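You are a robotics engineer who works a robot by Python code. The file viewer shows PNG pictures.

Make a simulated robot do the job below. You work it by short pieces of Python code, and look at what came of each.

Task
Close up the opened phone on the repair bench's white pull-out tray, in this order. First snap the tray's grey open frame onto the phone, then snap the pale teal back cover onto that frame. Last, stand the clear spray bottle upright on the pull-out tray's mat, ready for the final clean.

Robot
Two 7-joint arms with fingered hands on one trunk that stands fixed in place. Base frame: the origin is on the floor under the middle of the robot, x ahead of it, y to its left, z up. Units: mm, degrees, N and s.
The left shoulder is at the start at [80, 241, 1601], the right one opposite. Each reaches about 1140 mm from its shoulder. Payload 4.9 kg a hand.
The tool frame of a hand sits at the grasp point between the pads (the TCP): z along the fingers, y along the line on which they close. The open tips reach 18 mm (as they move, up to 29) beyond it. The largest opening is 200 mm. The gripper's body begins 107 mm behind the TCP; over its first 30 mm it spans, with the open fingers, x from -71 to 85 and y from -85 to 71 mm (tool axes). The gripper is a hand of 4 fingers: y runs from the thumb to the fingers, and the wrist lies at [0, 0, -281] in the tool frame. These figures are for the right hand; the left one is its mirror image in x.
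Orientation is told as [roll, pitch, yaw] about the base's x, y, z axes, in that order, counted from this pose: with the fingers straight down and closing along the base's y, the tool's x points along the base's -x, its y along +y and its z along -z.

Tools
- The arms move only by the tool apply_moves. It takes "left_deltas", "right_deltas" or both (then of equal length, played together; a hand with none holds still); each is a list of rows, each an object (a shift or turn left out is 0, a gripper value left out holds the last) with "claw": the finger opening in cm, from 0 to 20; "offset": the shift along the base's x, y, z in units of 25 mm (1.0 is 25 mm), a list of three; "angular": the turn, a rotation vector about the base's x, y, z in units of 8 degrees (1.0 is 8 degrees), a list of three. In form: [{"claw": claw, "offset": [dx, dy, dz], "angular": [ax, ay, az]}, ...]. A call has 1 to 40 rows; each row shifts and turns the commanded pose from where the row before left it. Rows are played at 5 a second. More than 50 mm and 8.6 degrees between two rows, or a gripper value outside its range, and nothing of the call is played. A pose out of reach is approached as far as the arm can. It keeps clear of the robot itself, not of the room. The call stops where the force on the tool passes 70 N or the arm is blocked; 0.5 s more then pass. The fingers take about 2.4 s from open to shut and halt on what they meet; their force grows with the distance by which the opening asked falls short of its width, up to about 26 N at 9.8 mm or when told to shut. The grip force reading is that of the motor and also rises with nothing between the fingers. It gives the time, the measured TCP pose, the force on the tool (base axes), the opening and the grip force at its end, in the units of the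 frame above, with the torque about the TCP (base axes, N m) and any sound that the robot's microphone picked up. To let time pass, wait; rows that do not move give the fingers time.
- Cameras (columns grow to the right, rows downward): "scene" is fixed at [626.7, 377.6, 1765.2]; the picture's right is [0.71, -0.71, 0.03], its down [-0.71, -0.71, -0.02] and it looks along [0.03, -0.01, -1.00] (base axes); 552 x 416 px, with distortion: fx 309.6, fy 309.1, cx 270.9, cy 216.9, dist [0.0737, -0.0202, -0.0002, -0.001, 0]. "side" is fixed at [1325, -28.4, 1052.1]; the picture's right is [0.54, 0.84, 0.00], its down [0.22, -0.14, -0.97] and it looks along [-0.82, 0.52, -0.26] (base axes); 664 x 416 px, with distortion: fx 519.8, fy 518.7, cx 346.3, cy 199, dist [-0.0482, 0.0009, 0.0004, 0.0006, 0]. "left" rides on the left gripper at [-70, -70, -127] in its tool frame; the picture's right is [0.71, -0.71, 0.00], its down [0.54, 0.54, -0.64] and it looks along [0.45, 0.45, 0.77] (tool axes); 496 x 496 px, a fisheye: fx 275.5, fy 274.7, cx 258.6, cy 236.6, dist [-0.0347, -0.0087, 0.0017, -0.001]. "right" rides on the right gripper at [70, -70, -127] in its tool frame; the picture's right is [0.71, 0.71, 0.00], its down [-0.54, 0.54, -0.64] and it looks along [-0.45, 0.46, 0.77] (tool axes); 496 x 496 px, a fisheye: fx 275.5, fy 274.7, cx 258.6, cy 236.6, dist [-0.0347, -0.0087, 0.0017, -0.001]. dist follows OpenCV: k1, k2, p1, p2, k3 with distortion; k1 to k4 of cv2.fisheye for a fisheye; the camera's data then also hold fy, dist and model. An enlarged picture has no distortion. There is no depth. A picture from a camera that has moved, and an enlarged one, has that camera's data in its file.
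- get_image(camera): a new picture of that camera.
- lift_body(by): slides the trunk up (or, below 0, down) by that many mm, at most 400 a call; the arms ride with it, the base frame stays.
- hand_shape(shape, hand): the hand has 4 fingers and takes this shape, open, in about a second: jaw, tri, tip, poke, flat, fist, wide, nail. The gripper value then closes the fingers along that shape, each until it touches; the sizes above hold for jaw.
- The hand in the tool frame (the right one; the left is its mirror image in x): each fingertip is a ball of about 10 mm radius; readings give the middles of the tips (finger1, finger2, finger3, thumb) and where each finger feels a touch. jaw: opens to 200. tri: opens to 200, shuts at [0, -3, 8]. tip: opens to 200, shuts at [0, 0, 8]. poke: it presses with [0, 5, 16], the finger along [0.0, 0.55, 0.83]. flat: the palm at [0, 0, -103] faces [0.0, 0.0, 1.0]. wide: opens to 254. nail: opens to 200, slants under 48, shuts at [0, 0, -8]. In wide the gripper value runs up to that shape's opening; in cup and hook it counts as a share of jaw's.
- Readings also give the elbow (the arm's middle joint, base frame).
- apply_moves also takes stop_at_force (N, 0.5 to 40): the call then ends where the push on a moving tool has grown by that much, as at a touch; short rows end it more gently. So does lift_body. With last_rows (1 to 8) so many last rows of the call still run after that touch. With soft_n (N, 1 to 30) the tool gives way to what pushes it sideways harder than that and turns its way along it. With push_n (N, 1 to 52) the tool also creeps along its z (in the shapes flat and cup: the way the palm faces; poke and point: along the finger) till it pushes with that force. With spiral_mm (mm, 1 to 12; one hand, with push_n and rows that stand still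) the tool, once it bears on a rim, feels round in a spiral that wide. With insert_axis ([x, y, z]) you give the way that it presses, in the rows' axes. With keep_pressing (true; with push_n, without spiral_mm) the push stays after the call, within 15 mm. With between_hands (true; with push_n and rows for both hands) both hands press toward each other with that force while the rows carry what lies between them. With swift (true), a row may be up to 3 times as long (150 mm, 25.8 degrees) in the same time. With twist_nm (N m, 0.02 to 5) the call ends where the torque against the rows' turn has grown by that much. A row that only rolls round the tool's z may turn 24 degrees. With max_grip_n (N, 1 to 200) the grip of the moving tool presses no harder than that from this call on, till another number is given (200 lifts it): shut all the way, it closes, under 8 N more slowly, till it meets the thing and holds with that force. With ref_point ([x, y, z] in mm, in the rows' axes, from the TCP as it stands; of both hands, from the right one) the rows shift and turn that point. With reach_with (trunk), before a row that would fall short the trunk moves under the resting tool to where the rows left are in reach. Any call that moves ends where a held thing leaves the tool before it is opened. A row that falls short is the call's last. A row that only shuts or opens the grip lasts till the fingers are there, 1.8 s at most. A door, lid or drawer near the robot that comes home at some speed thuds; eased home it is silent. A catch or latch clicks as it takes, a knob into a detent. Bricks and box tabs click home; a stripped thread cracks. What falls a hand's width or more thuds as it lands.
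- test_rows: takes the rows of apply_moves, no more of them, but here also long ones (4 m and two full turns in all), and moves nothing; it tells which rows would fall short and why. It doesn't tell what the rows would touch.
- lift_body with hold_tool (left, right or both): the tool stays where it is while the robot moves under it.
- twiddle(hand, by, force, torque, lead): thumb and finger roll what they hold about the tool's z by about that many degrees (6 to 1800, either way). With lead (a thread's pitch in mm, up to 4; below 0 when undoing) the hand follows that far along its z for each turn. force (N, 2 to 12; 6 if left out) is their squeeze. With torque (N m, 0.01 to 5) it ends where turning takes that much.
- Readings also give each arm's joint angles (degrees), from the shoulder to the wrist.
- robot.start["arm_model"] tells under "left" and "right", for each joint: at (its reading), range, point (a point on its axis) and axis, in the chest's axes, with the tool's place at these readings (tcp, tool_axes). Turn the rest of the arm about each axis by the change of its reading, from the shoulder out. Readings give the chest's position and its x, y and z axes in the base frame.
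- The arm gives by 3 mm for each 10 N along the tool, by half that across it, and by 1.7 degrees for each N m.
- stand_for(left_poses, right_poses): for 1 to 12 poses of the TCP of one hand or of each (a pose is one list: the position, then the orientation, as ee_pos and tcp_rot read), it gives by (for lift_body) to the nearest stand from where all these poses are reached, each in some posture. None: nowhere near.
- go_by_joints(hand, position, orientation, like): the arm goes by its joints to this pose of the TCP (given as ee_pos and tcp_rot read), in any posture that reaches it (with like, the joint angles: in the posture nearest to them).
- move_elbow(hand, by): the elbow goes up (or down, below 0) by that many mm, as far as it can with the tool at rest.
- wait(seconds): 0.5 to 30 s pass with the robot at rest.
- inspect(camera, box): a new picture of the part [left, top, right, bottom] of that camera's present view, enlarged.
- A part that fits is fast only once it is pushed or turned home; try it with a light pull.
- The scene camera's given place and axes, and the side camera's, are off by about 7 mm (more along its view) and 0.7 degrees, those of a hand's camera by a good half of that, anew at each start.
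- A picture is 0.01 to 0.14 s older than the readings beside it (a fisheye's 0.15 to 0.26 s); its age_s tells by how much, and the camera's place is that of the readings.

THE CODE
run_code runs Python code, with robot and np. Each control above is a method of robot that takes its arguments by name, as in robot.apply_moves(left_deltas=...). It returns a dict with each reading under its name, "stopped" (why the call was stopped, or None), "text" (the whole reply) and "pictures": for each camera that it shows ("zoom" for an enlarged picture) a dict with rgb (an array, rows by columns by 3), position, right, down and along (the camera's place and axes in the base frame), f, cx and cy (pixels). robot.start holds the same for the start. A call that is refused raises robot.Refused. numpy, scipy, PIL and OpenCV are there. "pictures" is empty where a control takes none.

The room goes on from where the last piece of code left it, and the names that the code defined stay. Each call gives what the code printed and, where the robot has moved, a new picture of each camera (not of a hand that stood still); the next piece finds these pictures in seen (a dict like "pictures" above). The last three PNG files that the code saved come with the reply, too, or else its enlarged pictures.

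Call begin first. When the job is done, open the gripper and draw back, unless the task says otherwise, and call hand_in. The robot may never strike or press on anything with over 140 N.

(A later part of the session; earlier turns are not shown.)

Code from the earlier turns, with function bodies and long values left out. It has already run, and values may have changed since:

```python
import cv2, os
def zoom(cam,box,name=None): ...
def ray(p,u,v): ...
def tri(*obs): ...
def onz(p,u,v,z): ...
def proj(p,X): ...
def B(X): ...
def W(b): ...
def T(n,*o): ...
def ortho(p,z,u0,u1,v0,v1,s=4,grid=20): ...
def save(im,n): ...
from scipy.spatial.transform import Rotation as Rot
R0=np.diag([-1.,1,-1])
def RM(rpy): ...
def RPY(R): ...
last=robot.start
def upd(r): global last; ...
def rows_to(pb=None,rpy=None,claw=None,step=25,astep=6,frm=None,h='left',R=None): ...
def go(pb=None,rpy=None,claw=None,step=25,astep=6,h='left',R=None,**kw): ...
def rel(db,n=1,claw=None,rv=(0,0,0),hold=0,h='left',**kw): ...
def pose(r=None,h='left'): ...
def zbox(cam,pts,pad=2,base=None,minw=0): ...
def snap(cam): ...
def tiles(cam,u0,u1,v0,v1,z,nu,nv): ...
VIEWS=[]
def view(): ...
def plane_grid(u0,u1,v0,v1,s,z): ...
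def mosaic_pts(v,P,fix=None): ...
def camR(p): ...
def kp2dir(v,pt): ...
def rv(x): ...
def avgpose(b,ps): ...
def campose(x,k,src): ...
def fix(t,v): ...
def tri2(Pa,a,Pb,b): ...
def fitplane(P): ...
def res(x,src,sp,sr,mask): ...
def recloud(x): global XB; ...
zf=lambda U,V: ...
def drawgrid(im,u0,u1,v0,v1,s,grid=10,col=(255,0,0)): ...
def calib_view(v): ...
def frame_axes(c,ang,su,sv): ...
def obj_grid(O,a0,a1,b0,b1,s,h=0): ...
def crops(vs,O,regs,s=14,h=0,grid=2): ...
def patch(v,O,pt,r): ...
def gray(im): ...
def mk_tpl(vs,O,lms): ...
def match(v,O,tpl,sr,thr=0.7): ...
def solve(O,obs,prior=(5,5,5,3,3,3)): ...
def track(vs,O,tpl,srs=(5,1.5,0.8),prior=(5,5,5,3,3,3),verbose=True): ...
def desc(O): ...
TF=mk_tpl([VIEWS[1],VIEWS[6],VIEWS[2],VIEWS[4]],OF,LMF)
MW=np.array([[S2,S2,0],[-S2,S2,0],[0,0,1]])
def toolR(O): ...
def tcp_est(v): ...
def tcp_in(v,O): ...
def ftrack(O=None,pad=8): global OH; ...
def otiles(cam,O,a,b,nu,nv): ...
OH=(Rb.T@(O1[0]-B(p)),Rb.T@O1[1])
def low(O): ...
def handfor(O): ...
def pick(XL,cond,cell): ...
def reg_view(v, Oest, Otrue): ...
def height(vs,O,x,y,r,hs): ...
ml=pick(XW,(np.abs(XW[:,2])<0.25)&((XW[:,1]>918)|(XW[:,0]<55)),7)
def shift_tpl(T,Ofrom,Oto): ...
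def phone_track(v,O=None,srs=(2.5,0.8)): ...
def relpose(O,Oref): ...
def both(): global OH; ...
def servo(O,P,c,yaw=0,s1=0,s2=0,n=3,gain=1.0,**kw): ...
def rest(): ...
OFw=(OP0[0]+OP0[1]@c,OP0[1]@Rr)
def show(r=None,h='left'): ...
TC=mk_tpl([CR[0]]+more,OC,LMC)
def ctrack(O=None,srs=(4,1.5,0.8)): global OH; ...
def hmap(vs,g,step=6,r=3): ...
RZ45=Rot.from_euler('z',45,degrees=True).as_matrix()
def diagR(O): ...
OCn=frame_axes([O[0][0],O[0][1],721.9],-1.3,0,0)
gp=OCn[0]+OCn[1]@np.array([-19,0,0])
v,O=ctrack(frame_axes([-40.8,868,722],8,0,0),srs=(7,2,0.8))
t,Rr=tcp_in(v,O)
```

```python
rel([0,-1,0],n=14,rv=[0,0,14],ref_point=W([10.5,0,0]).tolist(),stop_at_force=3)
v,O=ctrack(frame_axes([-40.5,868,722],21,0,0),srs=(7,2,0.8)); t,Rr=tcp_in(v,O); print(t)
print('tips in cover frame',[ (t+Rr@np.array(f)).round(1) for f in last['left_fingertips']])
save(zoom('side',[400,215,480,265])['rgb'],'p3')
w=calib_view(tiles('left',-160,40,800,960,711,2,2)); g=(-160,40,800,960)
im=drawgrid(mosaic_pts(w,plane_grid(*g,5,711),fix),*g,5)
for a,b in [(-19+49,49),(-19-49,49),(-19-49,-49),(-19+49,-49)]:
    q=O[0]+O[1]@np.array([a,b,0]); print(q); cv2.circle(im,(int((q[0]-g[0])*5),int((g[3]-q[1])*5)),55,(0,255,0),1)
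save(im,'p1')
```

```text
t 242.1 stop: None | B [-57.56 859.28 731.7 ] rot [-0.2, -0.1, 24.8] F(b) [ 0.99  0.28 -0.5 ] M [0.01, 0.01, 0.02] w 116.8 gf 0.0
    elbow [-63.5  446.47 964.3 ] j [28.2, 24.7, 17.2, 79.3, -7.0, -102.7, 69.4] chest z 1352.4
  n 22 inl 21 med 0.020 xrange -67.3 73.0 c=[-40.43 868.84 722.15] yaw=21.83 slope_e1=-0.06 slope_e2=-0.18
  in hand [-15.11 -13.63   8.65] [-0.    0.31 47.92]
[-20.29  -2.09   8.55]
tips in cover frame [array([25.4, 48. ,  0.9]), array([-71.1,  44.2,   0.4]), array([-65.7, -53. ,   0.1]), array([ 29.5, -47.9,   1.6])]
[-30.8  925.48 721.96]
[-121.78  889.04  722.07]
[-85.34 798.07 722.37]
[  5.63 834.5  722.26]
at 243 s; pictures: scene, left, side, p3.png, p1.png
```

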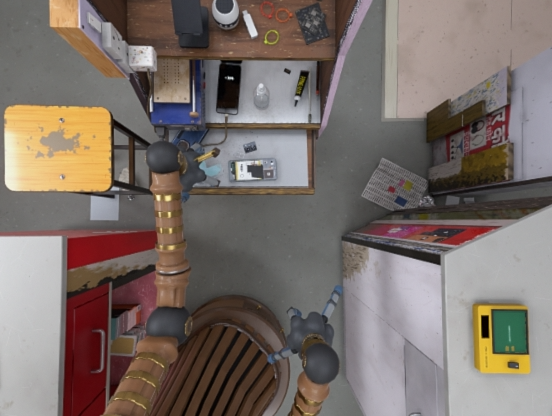

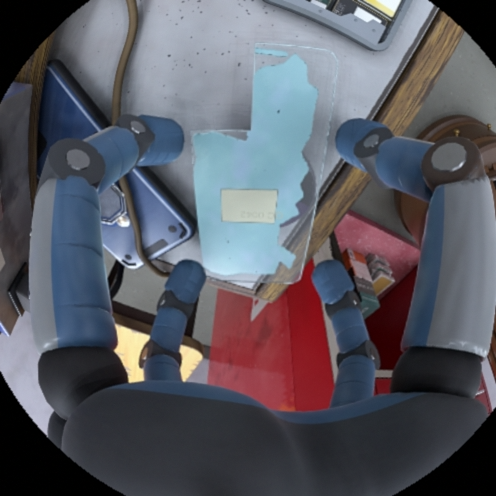

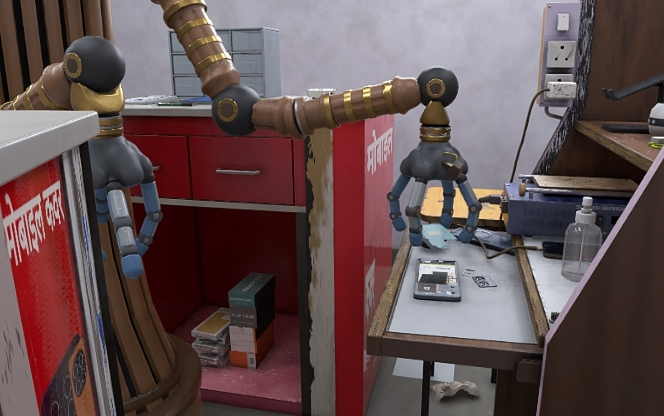

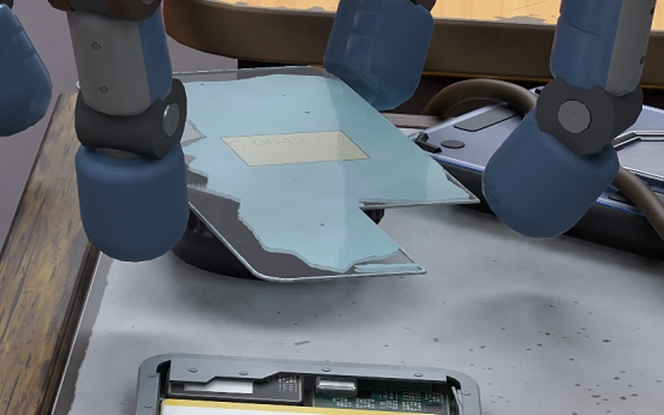

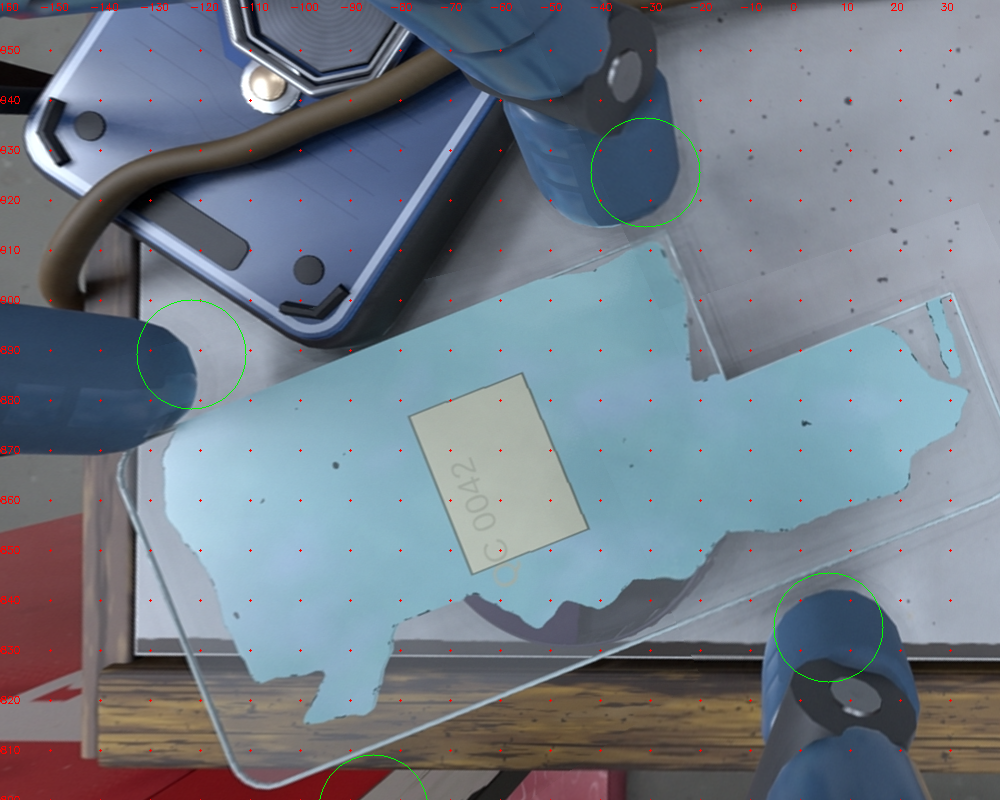

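```python
def align_to(O,v,c,n=6,**kw):
    p,R=tcp_est(v); Rt=diagR(frame_axes([0,0,0],np.degrees(np.arctan2(O[1][1,0],O[1][0,0])),0,0))
    w=B(np.degrees(Rot.from_matrix(Rt@R.T).as_rotvec())); d=O[0]+O[1]@np.array(c,float)-B(p)
    return rel(d,n=n,rv=w,**kw)
align_to(O,v,[-19,0,8.5],n=4)
rel([0,0,-5.5],n=8,stop_at_force=2)
v,O=ctrack(O); t,Rr=tcp_in(v,O); print(t)
print('tips in cover frame',[ (t+Rr@np.array(f)).round(1) for f in last['left_fingertips']])
r=upd(robot.apply_moves(left_deltas=[{'claw':c} for c in (11.3,11.15,11.0,10.85,10.7)]+[{}]*4,max_grip_n=3)); show()
v,O=ctrack(O); t,Rr=tcp_in(v,O); print(t)
print('tips in cover frame',[ (t+Rr@np.array(f)).round(1) for f in last['left_fingertips']])
save(zoom('side',[400,215,480,265])['rgb'],'p3')
```

```text
t 243.8 stop: None | B [-57.42 862.1  731.5 ] rot [0.3, 0.1, 22.1] F(b) [0.57 0.14 0.3 ] M [0.0, -0.01, 0.05] w 116.8 gf 0.1
    elbow [-62.65 447.32 965.8 ] j [28.6, 25.0, 16.5, 78.8, -7.3, -102.4, 66.9] chest z 1352.4
t 245.6 stop: None | B [-59.04 862.03 724.7 ] rot [0.3, 0.1, 22.1] F(b) [-0.07  0.07 -1.  ] M [0.0, 0.0, -0.02] w 116.8 gf 0.2
    elbow [-61.59 442.01 959.8 ] j [28.5, 24.9, 16.5, 78.2, -7.2, -101.8, 67.0] chest z 1352.4
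  n 22 inl 21 med 0.016 xrange -67.3 73.0 c=[-40.77 868.86 721.91] yaw=21.94 slope_e1=-0.10 slope_e2=-0.18
  in hand [-13.51 -13.79   3.37] [ 0.43 -0.04 45.21]
[-19.29   0.11   3.43]
tips in cover frame [array([28.7, 48.1, -4.4]), array([-67.9,  48.8,  -4.1]), array([-67.2, -48.6,  -4.8]), array([ 28.2, -48. ,  -4.1])]
t 248.2 stop: None | B [-59.11 861.96 724.9 ] rot [0.3, 0.1, 22.1] F(b) [ 0.21  0.07 -0.4 ] M [0.01, 0.01, -0.01] w 106.7 gf 0.0
    elbow [-61.59 442.01 959.8 ] j [28.5, 24.9, 16.5, 78.3, -7.2, -101.8, 67.0] chest z 1352.4
  n 22 inl 21 med 0.021 xrange -67.3 73.0 c=[-40.77 868.85 721.92] yaw=21.94 slope_e1=-0.12 slope_e2=-0.17
  in hand [-13.5  -13.79   3.4 ] [ 0.42 -0.03 45.21]
[-19.28   0.11   3.47]
tips in cover frame [array([25.7, 44.8, -4.2]), array([-64.7,  44.5,  -4. ]), array([-64.3, -43.7,  -4.9]), array([ 25.6, -43.9,  -5.5])]
at 249 s; pictures: scene, left, side, p3.png
```

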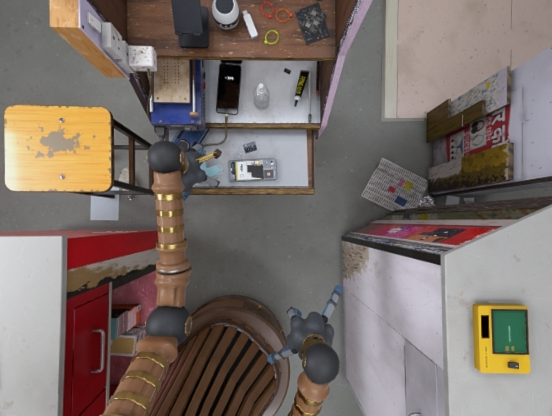

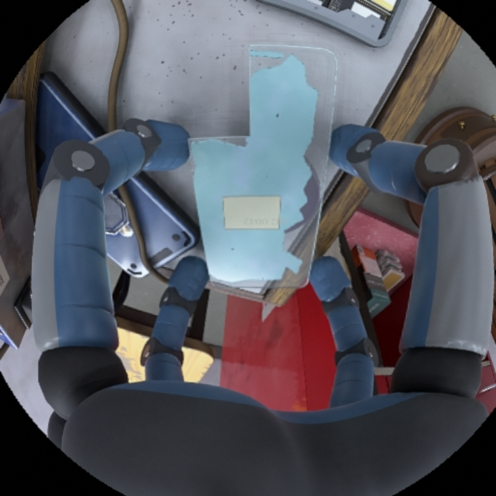

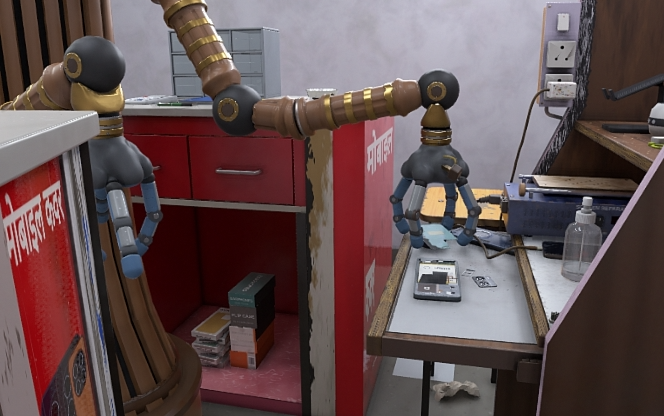

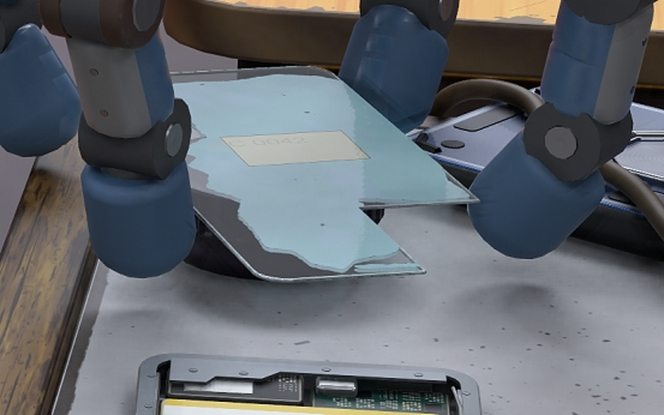

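```python
r=upd(robot.apply_moves(left_deltas=[{'claw':10.35}]+[{}]*5,max_grip_n=3)); show()
v,O=ctrack(O); t,Rr=tcp_in(v,O); print(t); show()
print('tips in cover frame',[ (t+Rr@np.array(f)).round(1) for f in last['left_fingertips']])
save(zoom('side',[400,215,480,265])['rgb'],'p3')
```

```text
t 250.2 stop: None | B [-59.11 861.96 724.9 ] rot [0.3, 0.1, 22.1] F(b) [-0.49 -0.21 -0.2 ] M [0.0, 0.01, -0.03] w 104.1 gf 0.1
    elbow [-61.59 442.01 959.8 ] j [28.5, 24.9, 16.5, 78.3, -7.2, -101.8, 67.0] chest z 1352.4
  n 22 inl 21 med 0.027 xrange -67.3 73.0 c=[-40.47 868.65 721.82] yaw=21.67 slope_e1=-0.12 slope_e2=-0.16
  in hand [-13.44 -14.14   3.5 ] [ 0.41 -0.04 45.48]
[-19.49   0.32   3.57]
t 250.8 stop: None | B [-59.11 861.96 724.9 ] rot [0.3, 0.1, 22.1] F(b) [-0.49  0.07 -0.2 ] M [-0.04, 0.0, 0.01] w 104.1 gf 0.0
    elbow [-61.59 442.01 959.8 ] j [28.5, 24.9, 16.5, 78.3, -7.2, -101.8, 67.0] chest z 1352.4
tips in cover frame [array([23.5, 44.4, -4.5]), array([-63.2,  43.5,  -3.8]), array([-62. , -42.8,  -5.5]), array([ 24.6, -42.8,  -5.1])]
at 251 s; pictures: scene, left, side, p3.png
```

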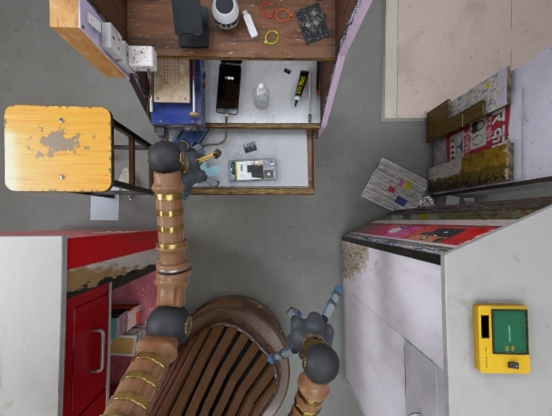

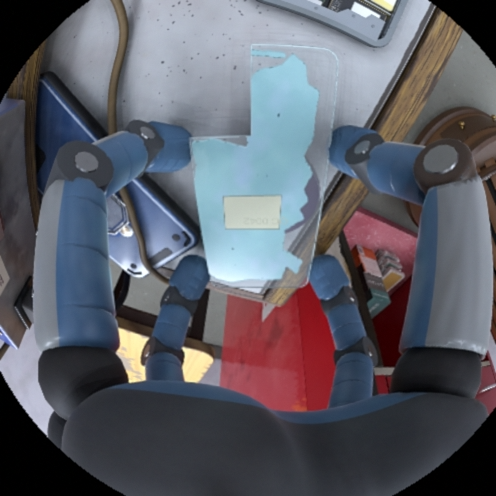

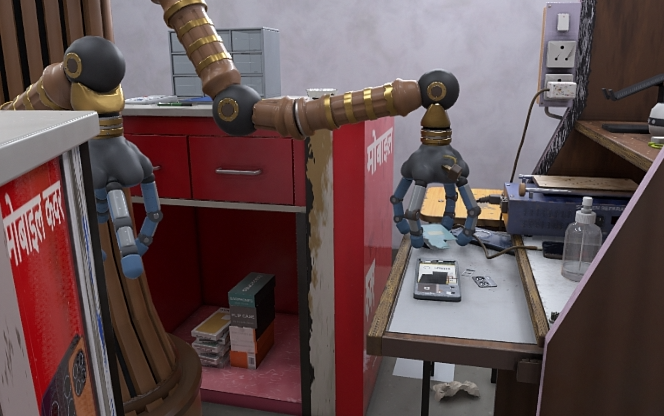

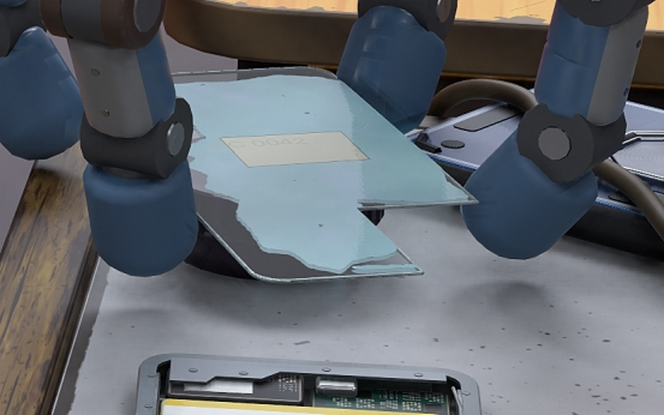

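```python
r=upd(robot.apply_moves(left_deltas=[{'claw':10.03}]+[{}]*5,max_grip_n=3)); show()
v,O=ctrack(O); t,Rr=tcp_in(v,O); print(t); show()
print('tips in cover frame',[ (t+Rr@np.array(f)).round(1) for f in last['left_fingertips']])
save(zoom('side',[400,215,480,265])['rgb'],'p3')
```

```text
t 252.2 stop: None | B [-59.11 861.96 724.9 ] rot [0.3, 0.1, 22.1] F(b) [-0.42 -0.85  0.4 ] M [-0.03, 0.01, 0.01] w 99.8 gf 0.4
    left_touch: [[-52.5, -5.9, 3.9], [5.3, 54.0, 2.5], [53.4, 5.3, 2.6], [-5.8, -54.4, 3.6]]
    elbow [-61.59 442.01 959.8 ] j [28.5, 24.9, 16.5, 78.3, -7.2, -101.8, 67.0] chest z 1352.4
  n 22 inl 21 med 0.022 xrange -67.3 73.0 c=[-40.25 868.73 722.7 ] yaw=21.16 slope_e1=-0.74 slope_e2=0.29
  in hand [-13.6  -14.32   2.53] [-0.28  0.37 45.99]
[-19.76   0.17   2.38]
t 252.8 stop: None | B [-59.11 861.96 724.8 ] rot [0.3, 0.1, 22.1] F(b) [ 0.07  0.07 -0.1 ] M [-0.02, 0.01, -0.01] w 99.7 gf 0.6
    left_touch: [[-52.8, -6.1, 3.9], [4.9, 53.4, 2.9], [53.0, 6.2, 3.7], [-5.9, -55.1, 2.8]]
    elbow [-61.59 442.01 959.8 ] j [28.5, 24.9, 16.5, 78.3, -7.2, -101.8, 67.0] chest z 1352.4
tips in cover frame [array([21.2, 42.9, -4.8]), array([-62.8,  41.7,  -6.4]), array([-60.6, -42.3,  -5.5]), array([ 24.2, -42.4,  -5.8])]
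at 253 s; pictures: scene, left, side, p3.png
```

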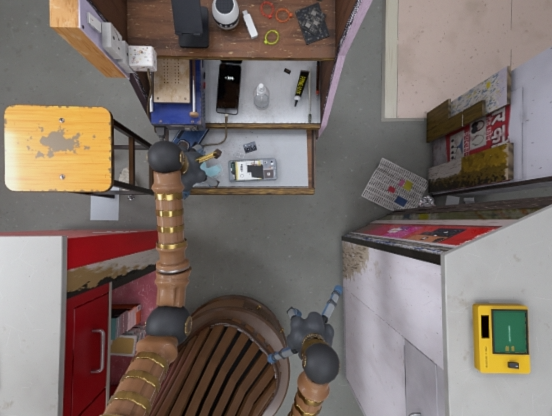

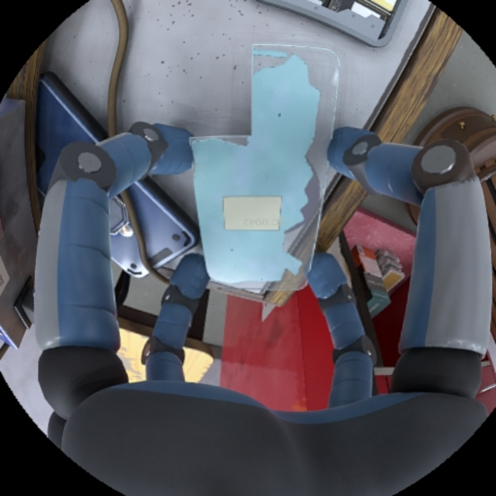

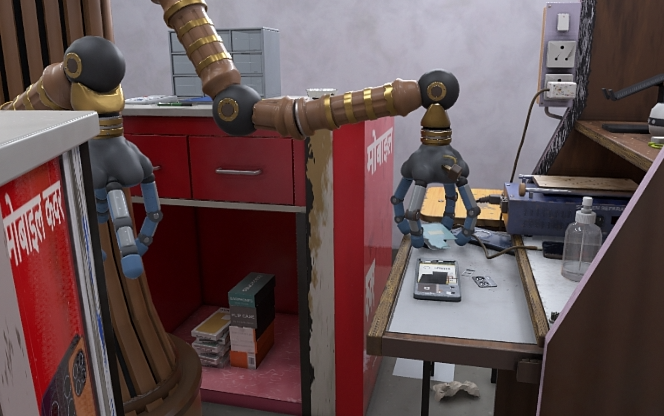

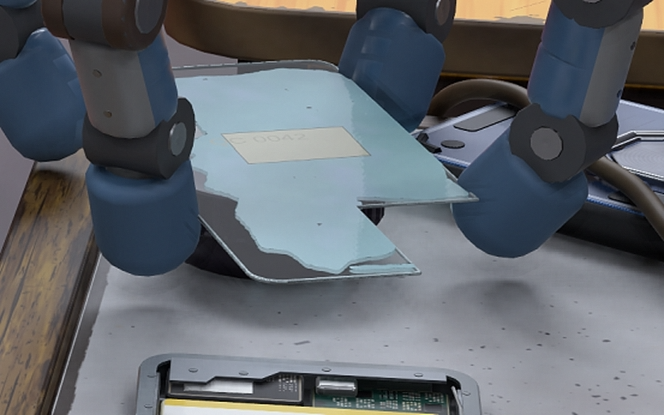

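```python
rel([0,0,6],n=5); v,O=ctrack()
rel([0,0,19],n=6); v,O=ctrack(); show()
save(zoom('side',[390,195,490,275])['rgb'],'p3')
```

```text
t 254.1 stop: None | B [-56.64 861.33 731.7 ] rot [0.3, 0.1, 22.1] F(b) [-0.35 -0.49  0.4 ] M [0.0, 0.02, 0.0] w 100.1 gf 0.9
    left_touch: [[-53.4, -6.2, 4.8], -, [52.8, 4.8, 4.2], [-5.6, -55.2, 3.5]]
    elbow [-60.03 444.13 966.3 ] j [28.5, 24.9, 16.5, 79.0, -7.3, -102.6, 66.9] chest z 1352.4
  n 21 inl 19 med 0.022 xrange -67.3 73.0 c=[-38.74 868.2  728.63] yaw=21.31 slope_e1=-0.69 slope_e2=0.36
  in hand [-13.59 -14.34   2.63] [-0.37  0.37 45.76]
t 256.2 stop: None | B [-57.91 861.89 749.7 ] rot [0.3, 0.0, 22.1] F(b) [-0.78  0.49 -0.7 ] M [0.0, 0.03, 0.0] w 100.1 gf 0.7
    left_touch: [[-53.4, -6.2, 4.0], -, [53.4, 4.2, 4.3], [-6.0, -54.7, 4.4]]
    elbow [-62.08 447.03 963.4 ] j [28.4, 25.4, 16.5, 81.0, -7.5, -104.9, 66.7] chest z 1352.4
  n 22 inl 20 med 0.018 xrange -67.3 73.0 c=[-39.35 868.53 747.19] yaw=21.36 slope_e1=-0.75 slope_e2=0.37
  in hand [-13.56 -14.32   2.67] [-0.44  0.4  45.76]
t 256.8 stop: None | B [-57.98 861.82 749.7 ] rot [0.3, 0.1, 22.1] F(b) [-0.35  0.49  0.1 ] M [0.01, -0.01, -0.01] w 100.1 gf 0.3
    left_touch: [[-53.3, -5.9, 4.5], -, [53.4, 4.8, 4.2], [-5.7, -55.0, 4.1]]
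    elbow [-62.08 447.03 963.4 ] j [28.4, 25.4, 16.5, 81.0, -7.5, -105.0, 66.7] chest z 1352.4
at 257 s; pictures: scene, left, side, p3.png
```

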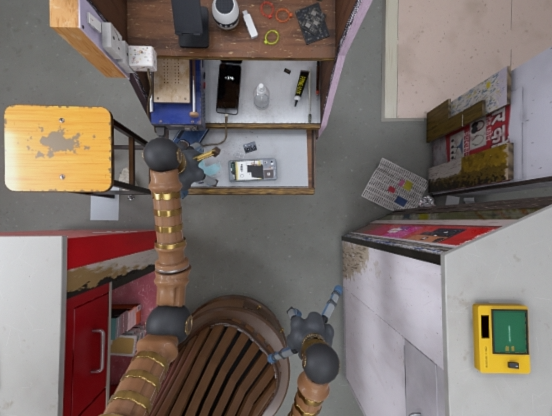

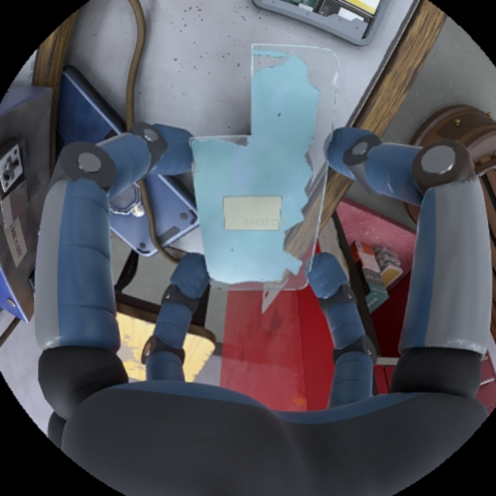

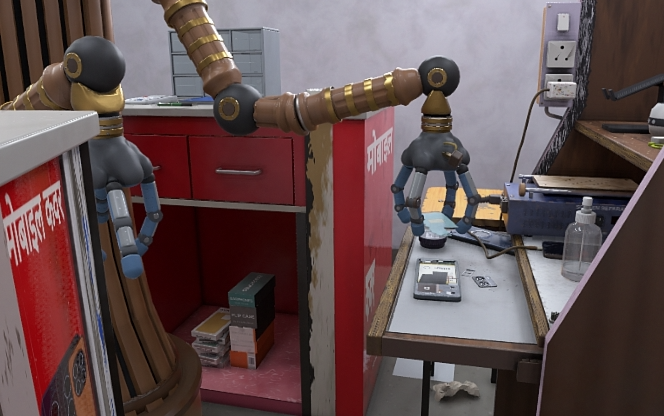

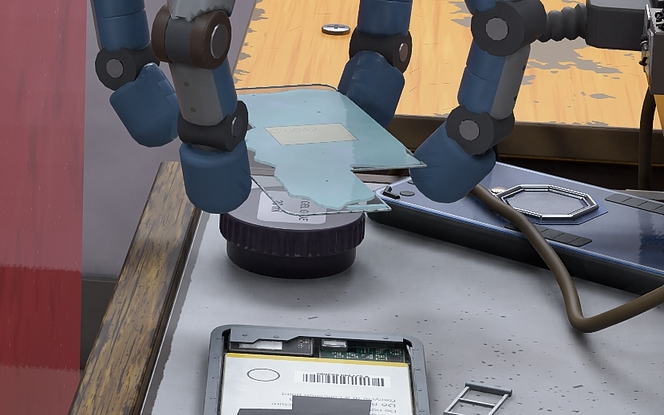

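```python
OFl=frame_axes(OFw[0],2.83,0,0)
p,R=handfor((OFl[0]+[0,0,39],OFl[1])); go(p,R=R,step=6,astep=2)
p,R=handfor((OFl[0]+[0,0,24],OFl[1])); go(p,R=R,step=3,astep=2)
TMf=mk_tpl([VIEWS[0],VIEWS[4],VIEWS[6]],OFl,[(q[0],q[1],q[2],2.5) for q in [(np.r_[p[:2],700]-OFl[0])@OFl[1] for p in ml]])
def both2(P0=None,sr=3):
    global OH
    upd(robot.wait(seconds=0.6))
    v=calib_view(tiles('left',40,230,830,990,712,3,3))
    p,R=pose(); O=(B(p)+MW.T@R@OH[0], MW.T@R@OH[1]); O=track(v,O,TC,srs=(sr+1,1.5,0.8))
    p,R=tcp_est(v); Rb=MW.T@R; OH=(Rb.T@(O[0]-B(p)),Rb.T@O[1])
    Pm=track(v,OFl,TMf,srs=(2.5,0.8),prior=(2,2,2,0.15,0.15,0.3))
    P=track(v,Pm,TF,srs=(sr,0.8),prior=(2,2,0.1,0.05,0.05,1))
    print('frame vs mat',desc(relpose(P,Pm)))
    print('REL',desc(relpose(O,P)),'| in hand',OH[0],np.degrees(Rot.from_matrix(OH[1]@R0).as_rotvec()))
    return v,O,P
v,O,P=both2(); show()
g=(-95,95,-55,55)
save(drawgrid(mosaic_pts(v,obj_grid(P,*g,5.5,0),fix),*g,5.5),'p1')
save(zoom('side',[400,240,480,310])['rgb'],'p3')
```

```text
t 263.2 stop: None | B [120.35 880.77 750.5 ] rot [-0.8, -0.6, 3.3] F(b) [-0.07 -0.07  0.2 ] M [0.01, 0.03, 0.0] w 100.1 gf 0.4
    left_touch: [[-53.2, -5.8, 3.6], -, [53.9, 5.2, 4.1], [-6.2, -55.2, 3.1]]
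    elbow [ -2.62 479.35 997.4 ] j [20.3, 32.9, 9.3, 68.2, -4.1, -100.4, 64.5] chest z 1352.1
t 264.7 stop: None | B [117.1  881.76 735.1 ] rot [-0.6, -0.1, 3.9] F(b) [ 0.07 -0.07 -0.3 ] M [-0.03, 0.0, 0.01] w 100.1 gf 0.7
    left_touch: [[-53.7, -5.6, 3.6], -, [53.4, 5.1, 4.0], [-6.3, -55.3, 4.0]]
    elbow [ -3.25 483.38 998.3 ] j [20.5, 32.9, 9.3, 66.0, -4.5, -98.5, 64.9] chest z 1352.1
  n 18 inl 18 med 0.016 xrange -67.3 72.0 c=[136.09 882.81 732.91] yaw=3.10 slope_e1=-0.05 slope_e2=-0.17
  n 24 inl 24 med 0.018 xrange -83.22835043406198 32.19708355969174 c=[138.55 882.08 708.75] yaw=2.84 slope_e1=0.03 slope_e2=-0.00
  n 15 inl 10 med 0.054 xrange 26.2 75.0 c=[138.48 882.19 708.81] yaw=2.78 slope_e1=0.04 slope_e2=0.00
frame vs mat c=[-0.07  0.11  0.06] yaw=-0.06 slope_e1=0.01 slope_e2=0.00
REL c=[-2.34  0.73 24.1 ] yaw=0.32 slope_e1=-0.09 slope_e2=-0.18 | in hand [-13.54 -14.27   2.56] [-0.4   0.43 45.76]
t 265.3 stop: None | B [117.24 881.76 735.4 ] rot [-0.6, -0.1, 3.9] F(b) [ 0.14 -0.28 -0.5 ] M [-0.03, 0.0, 0.0] w 100.1 gf 0.6
    left_touch: [[-54.0, -5.3, 3.6], -, [52.7, 5.1, 4.0], [-5.6, -54.8, 3.8]]
    elbow [ -3.25 483.38 998.3 ] j [20.5, 32.9, 9.3, 66.1, -4.5, -98.6, 64.9] chest z 1352.1
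at 265 s; pictures: scene, left, side, p1.png, p3.png
```

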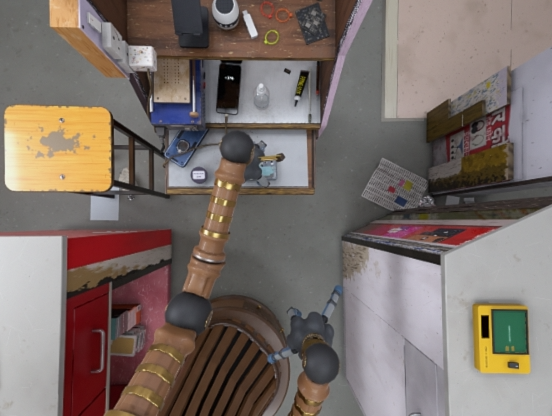

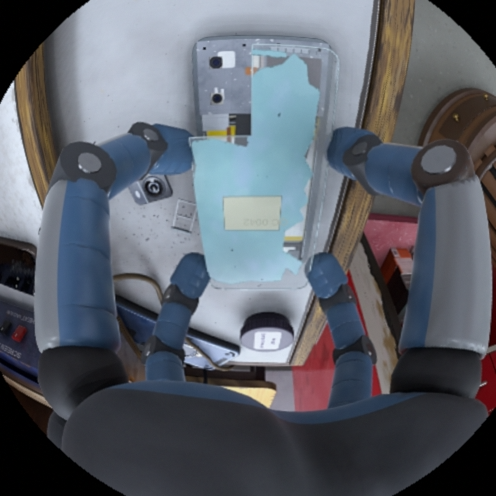

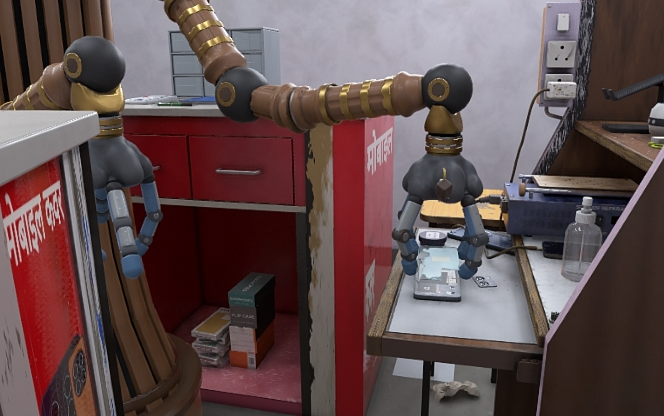

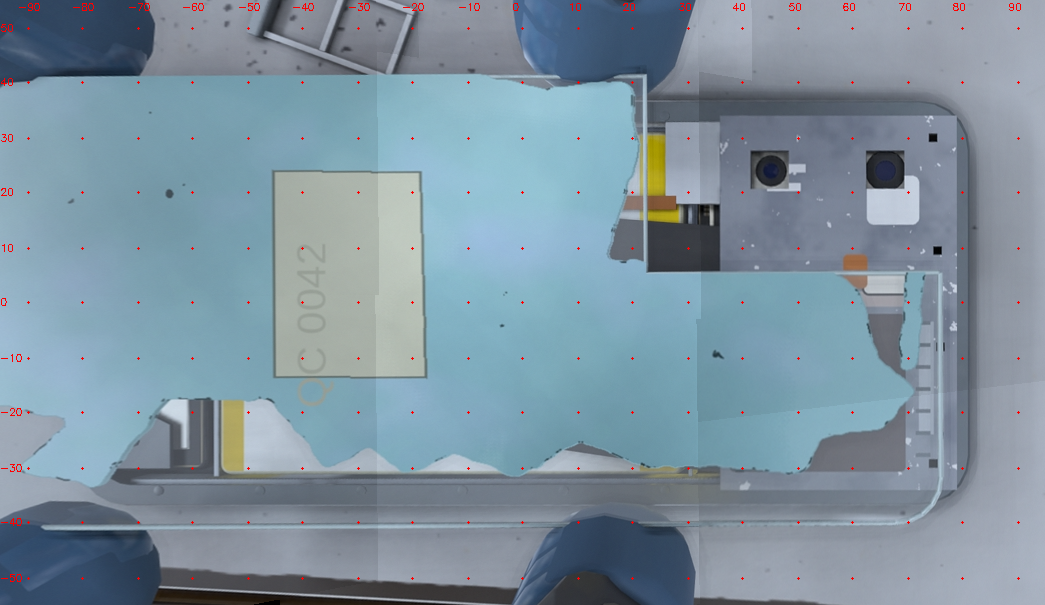

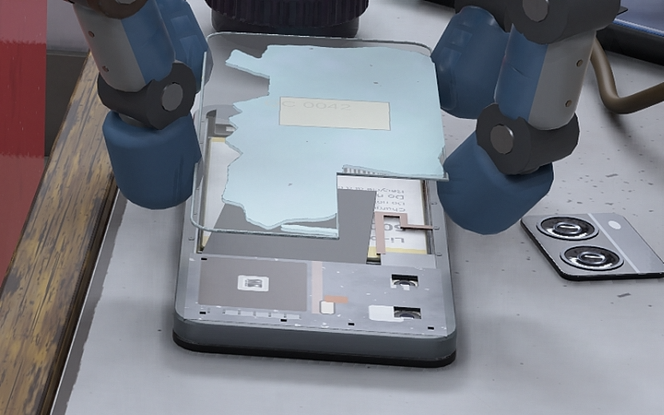

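```python
servo(O,P,[0,0,19],n=5); v,O,P=both2()
servo(O,P,[0,0,16],n=4,stop_at_force=1.5); v,O,P=both2(); show()
t,Rr=tcp_in(v,P); print('tips in frame coords',[ (t+Rr@np.array(f)).round(1) for f in last['left_fingertips']])
save(zoom('side',[400,250,480,310])['rgb'],'p3')
```

```text
servo d [ 2.37 -0.52 -5.13] w [ 0.18 -0.08 -0.32]
t 266.8 stop: None | B [119.71 881.69 730.2 ] rot [-0.3, -0.2, 3.5] F(b) [-1.13 -0.28 -0.4 ] M [0.0, -0.01, 0.0] w 100.1 gf 0.6
    left_touch: [[-53.2, -6.5, 4.0], -, [53.0, 4.3, 3.1], [-5.7, -55.2, 3.8]]
    elbow [ -2.76 480.2  997.8 ] j [20.3, 32.7, 9.2, 65.6, -4.6, -97.6, 64.7] chest z 1352.1
  n 19 inl 17 med 0.039 xrange -67.3 73.0 c=[138.65 882.97 727.97] yaw=2.63 slope_e1=-0.10 slope_e2=0.30
  n 25 inl 25 med 0.012 xrange -83.22835043406198 32.19708355969174 c=[138.49 882.36 709.29] yaw=2.85 slope_e1=0.02 slope_e2=0.01
  n 13 inl 13 med 0.028 xrange 38.0 75.0 c=[138.37 882.54 709.23] yaw=2.81 slope_e1=0.00 slope_e2=0.01
frame vs mat c=[-0.11  0.18 -0.07] yaw=-0.04 slope_e1=-0.02 slope_e2=-0.00
REL c=[ 0.31  0.42 18.74] yaw=-0.18 slope_e1=-0.10 slope_e2=0.29 | in hand [-13.53 -14.27   2.6 ] [-0.47  0.45 45.77]
  servo d [-0.29 -0.48 -2.78] w [-0.29 -0.11  0.18]
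t 268.5 stop: None | B [119.36 880.07 727.4 ] rot [-0.7, -0.6, 3.3] F(b) [-0.42  0.   -0.6 ] M [-0.01, -0.04, 0.01] w 100.1 gf 0.1
    left_touch: [[-53.4, -6.0, 3.9], -, [53.2, 5.7, 3.3], [-5.7, -54.8, 3.5]]
    elbow [ -3.32 481.61 998.6 ] j [20.3, 32.6, 9.4, 65.5, -4.1, -97.2, 64.5] chest z 1352.1
  n 19 inl 18 med 0.020 xrange -67.3 73.0 c=[138.46 881.22 725.33] yaw=2.60 slope_e1=0.54 slope_e2=0.20
  n 23 inl 23 med 0.010 xrange -83.22835043406198 -6.045843086076358 c=[138.02 881.02 709.09] yaw=2.86 slope_e1=0.12 slope_e2=0.02
  n 16 inl 13 med 0.098 xrange -10.8 75.0 c=[137.86 880.99 708.98] yaw=3.02 slope_e1=0.10 slope_e2=0.02
frame vs mat c=[-0.16 -0.01 -0.11] yaw=0.16 slope_e1=-0.02 slope_e2=0.00
REL c=[ 0.63  0.2  16.35] yaw=-0.41 slope_e1=0.44 slope_e2=0.17 | in hand [-13.55 -14.27   2.56] [-0.46  0.36 45.78]
t 269.1 stop: None | B [119.36 880.21 727.6 ] rot [-0.8, -0.7, 3.4] F(b) [-0.57 -0.28 -0.2 ] M [0.0, -0.02, -0.01] w 100.1 gf 0.4
    left_touch: [[-52.6, -6.0, 4.0], -, [52.9, 5.4, 4.1], [-6.0, -55.3, 4.0]]
    elbow [ -3.32 481.61 998.6 ] j [20.3, 32.6, 9.4, 65.5, -4.1, -97.3, 64.5] chest z 1352.1
tips in frame coords [array([22.4, 42.9, 11.8]), array([-59.9,  42.2,   9.8]), array([-60.3, -41.4,  10.4]), array([ 24.5, -42.4,  10.8])]
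at 269 s; pictures: scene, left, side, p3.png
```

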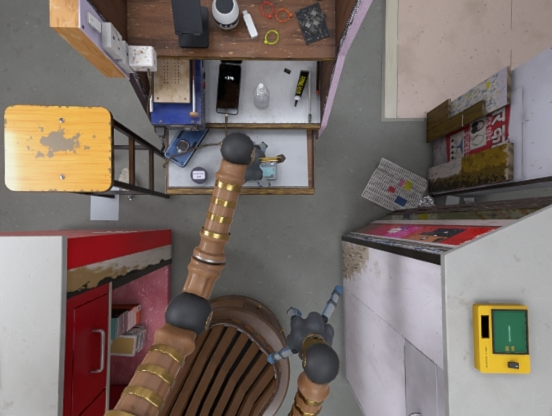

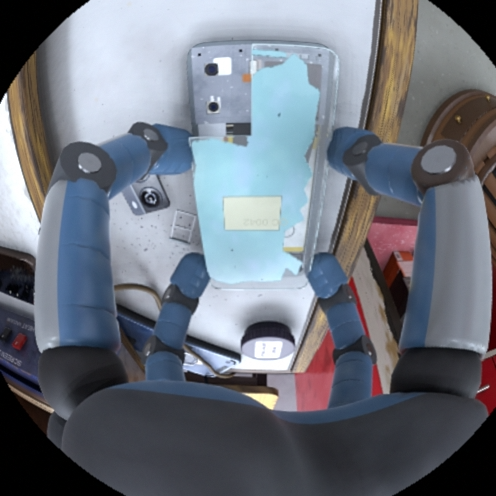

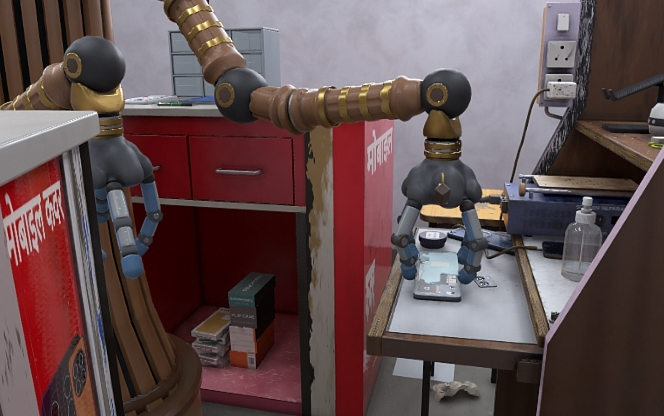

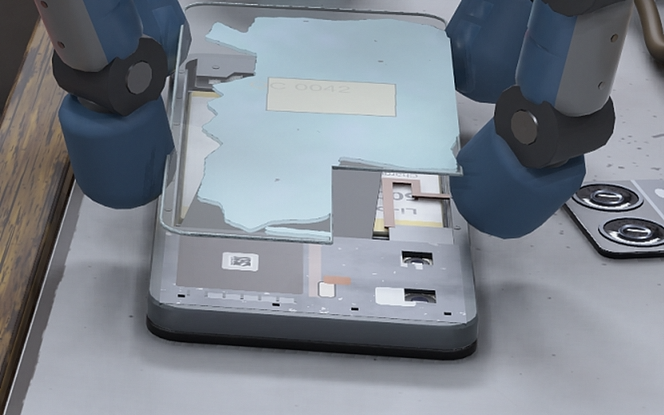

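```python
r=upd(robot.apply_moves(left_deltas=[{'claw':10.36}]+[{}]*4)); show()
v,O,P=both2(sr=4)
t,Rr=tcp_in(v,P); print('tips in frame coords',[ (t+Rr@np.array(f)).round(1) for f in last['left_fingertips']])
save(zoom('side',[400,250,480,310])['rgb'],'p3')
```

```text
t 270.3 stop: None | B [119.29 880.14 727.6 ] rot [-0.8, -0.7, 3.4] F(b) [ 0.71 -0.71 -0.1 ] M [0.02, -0.01, 0.01] w 103.3 gf 0.0
    elbow [ -3.32 481.61 998.6 ] j [20.3, 32.6, 9.4, 65.5, -4.1, -97.3, 64.5] chest z 1352.1
  n 6 inl 4 med 0.171 xrange -52.0 73.0 c=[137.12 880.49 712.34] yaw=2.99 slope_e1=-4.02 slope_e2=-0.92
  n 25 inl 23 med 0.012 xrange -83.22835043406198 -6.045843086076358 c=[137.88 881.13 708.81] yaw=2.85 slope_e1=0.04 slope_e2=0.03
  n 12 inl 12 med 0.039 xrange -71.0 75.0 c=[137.77 881.21 708.73] yaw=2.88 slope_e1=0.08 slope_e2=0.04
frame vs mat c=[-0.11  0.09 -0.08] yaw=0.03 slope_e1=0.04 slope_e2=0.00
REL c=[-0.69 -0.69  3.62] yaw=0.10 slope_e1=-4.10 slope_e2=-0.96 | in hand [-11.96 -13.57  15.52] [-1.2   5.12 45.33]
tips in frame coords [array([23.9, 43.4, 11.8]), array([-60.7,  43.1,   9.9]), array([-62.2, -43.9,   9.9]), array([ 24.6, -42.6,  11. ])]
at 271 s; pictures: scene, left, side, p3.png
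```

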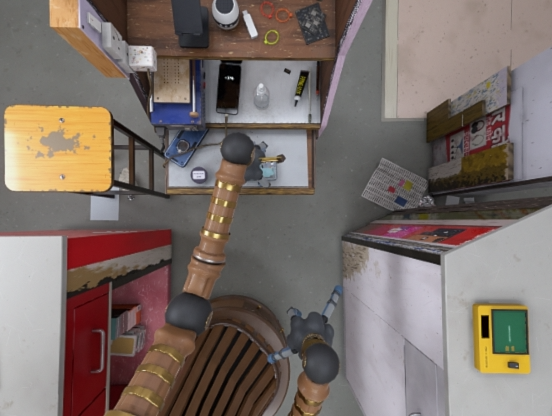

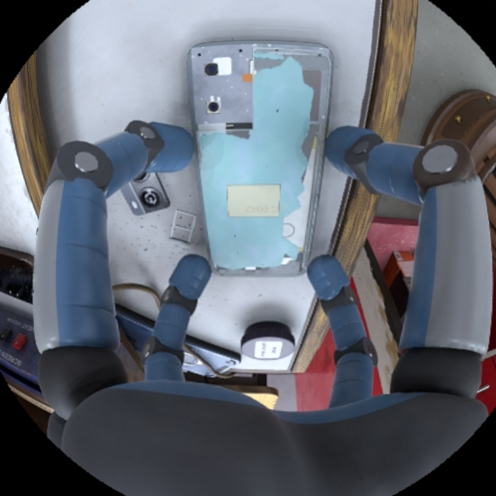

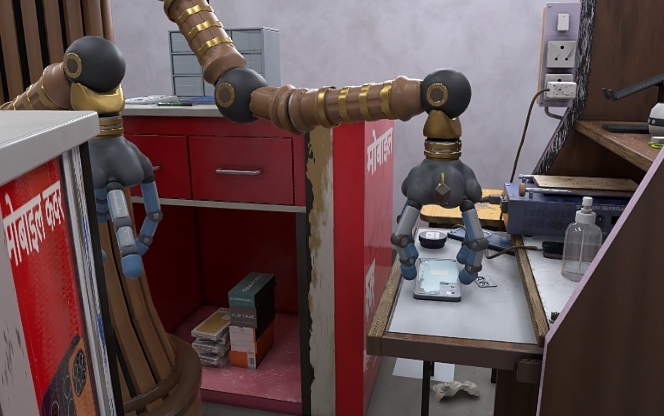

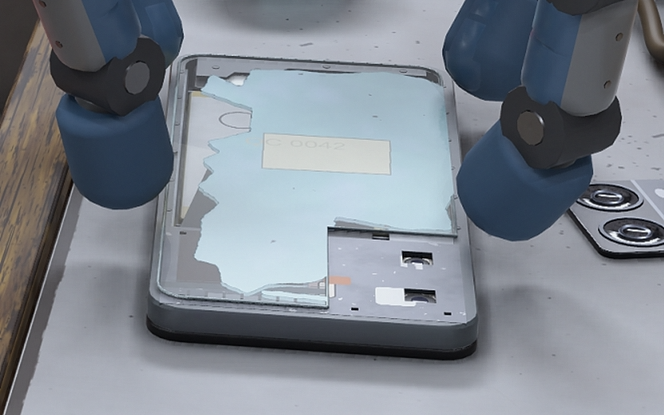

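```python
O=track(v,(P[0]+[0,0,1.2],P[1]),TC,srs=(4,1.5,0.8)); print('REL',desc(relpose(O,P)))
rel([0,0,22],n=4)
def rest2(Pg=None):
    upd(robot.wait(seconds=0.6))
    v=calib_view(tiles('left',40,230,830,990,709,3,3))
    Pm=track(v,OFl,TMf,srs=(2.5,0.8),prior=(2,2,2,0.15,0.15,0.3))
    g=Pm if Pg is None else Pg
    O=track(v,(g[0]+[0,0,1.2],g[1]),TC,srs=(6,1.5,0.8),prior=(5,5,2,1,1,3))
    P=track(v,(O[0]-[0,0,1.2],O[1]),TF,srs=(3,0.8),prior=(2,2,1,0.1,0.1,1))
    print('frame vs mat',desc(relpose(P,Pm))); print('REL',desc(relpose(O,P)))
    return v,O,P
v,O,P=rest2()
g=(-95,95,-50,50)
save(drawgrid(mosaic_pts(v,obj_grid(P,*g,5.5,0.5),fix),*g,5.5),'p1')
save(zoom('side',[400,250,480,310])['rgb'],'p3')
```

```text
n 18 inl 18 med 0.017 xrange -67.3 73.0 c=[136.95 880.69 709.39] yaw=2.81 slope_e1=0.18 slope_e2=-0.10
REL c=[-0.85 -0.49  0.67] yaw=-0.07 slope_e1=0.10 slope_e2=-0.14
t 272.1 stop: None | B [119.5  881.76 750.6 ] rot [-1.2, -0.4, 3.4] F(b) [ 0.   -0.42 -0.5 ] M [-0.01, -0.03, 0.0] w 103.3 gf 0.1
    elbow [  -6.36  484.79 1000.2 ] j [20.3, 33.2, 9.5, 67.6, -4.1, -100.3, 64.3] chest z 1352.1
  n 29 inl 28 med 0.013 xrange -90.87992984287104 -24.1045310183661 c=[138.21 882.58 709.27] yaw=2.83 slope_e1=0.09 slope_e2=0.05
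  n 18 inl 17 med 0.033 xrange -67.3 73.0 c=[137.46 882.1  710.03] yaw=2.83 slope_e1=0.16 slope_e2=-0.19
  n 13 inl 12 med 0.041 xrange -71.0 75.0 c=[138.29 882.6  709.39] yaw=2.88 slope_e1=0.13 slope_e2=-0.20
frame vs mat c=[0.08 0.02 0.12] yaw=0.05 slope_e1=0.04 slope_e2=-0.25
REL c=[-0.85 -0.46  0.64] yaw=-0.05 slope_e1=0.03 slope_e2=0.01
at 273 s; pictures: scene, left, side, p1.png, p3.png
```

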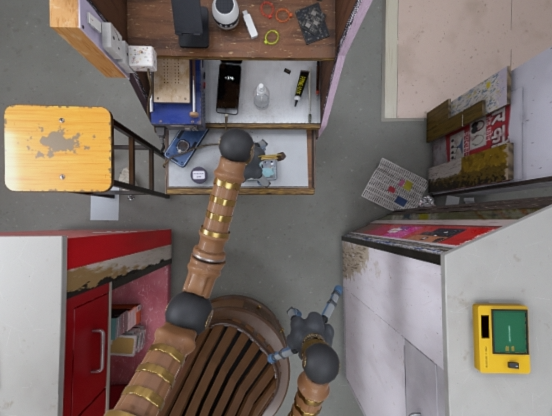

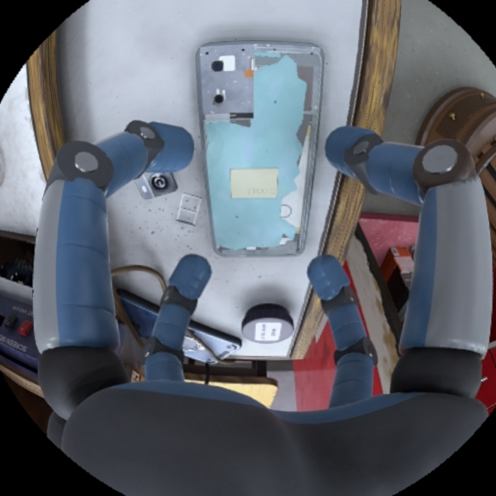

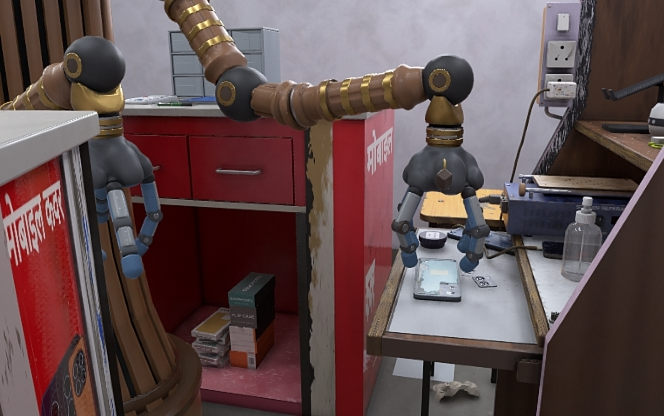

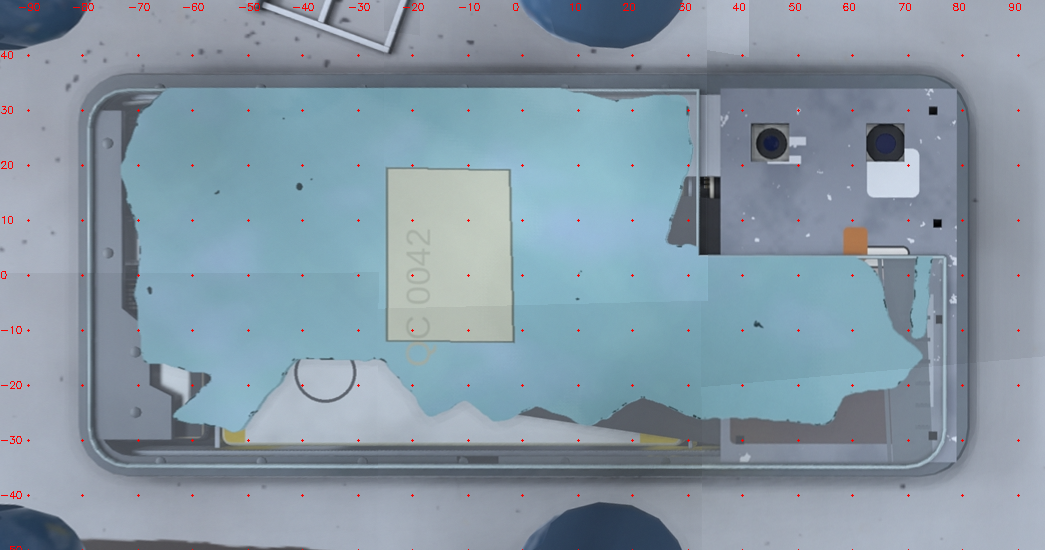

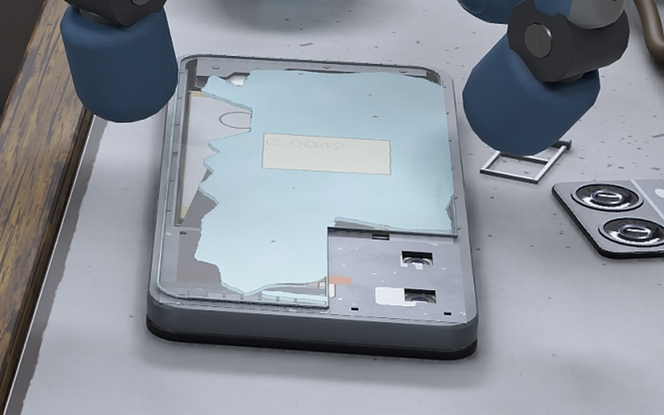

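```python
go(OFl[0]+[-1,0,36],R=diagR(OFl),claw=48,step=8); upd(robot.wait(seconds=0.8))
go(OFl[0]+[-1,0,24.5],R=diagR(OFl),step=4)
r=rel([0,0,-8],n=14,stop_at_force=4); print([l for l in r['text'].split('\n') if 'heard' in l])
save(zoom('side',[400,250,480,310])['rgb'],'p3')
```

```text
t 273.8 stop: None | B [136.97 882.82 744.6 ] rot [0.5, 0.2, 2.9] F(b) [ 0.35  1.48 -0.8 ] M [-0.02, 0.02, -0.01] w 55.5 gf 2.4
    elbow [   6.43  485.85 1005.4 ] j [19.0, 34.1, 8.6, 65.3, -5.4, -98.7, 65.9] chest z 1352.1
t 275.6 stop: None | B [135.91 882.75 732.7 ] rot [-0.1, -0.1, 2.8] F(b) [ 0.   -0.14 -0.1 ] M [0.0, 0.0, 0.01] w 47.5 gf 0.0
    elbow [   3.89  485.29 1006.8 ] j [19.1, 33.9, 8.9, 64.0, -4.9, -97.2, 65.7] chest z 1352.1
t 278.4 stop: stopped in row 11 (left hand): the force on the tool changed by as much as was asked; the commanded pose now lies on the row's line, as far along as the tool got | B [137.18 883.32 729.6 ] rot [-0.1, -0.1, 2.8] F(b) [ 0.64 -0.92  1.1 ] M [-0.03, 0.01, -0.01] w 47.5 gf 0.0
    left_touch: [-, -, [31.9, -1.1, 20.2], [0.6, -35.6, 20.6]]
    heard: snap
    elbow [   3.89  485.29 1006.8 ] j [19.1, 34.0, 9.0, 63.3, -5.0, -96.7, 65.7] chest z 1352.1
['heard: snap']
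at 278 s; pictures: scene, left, side, p3.png
```

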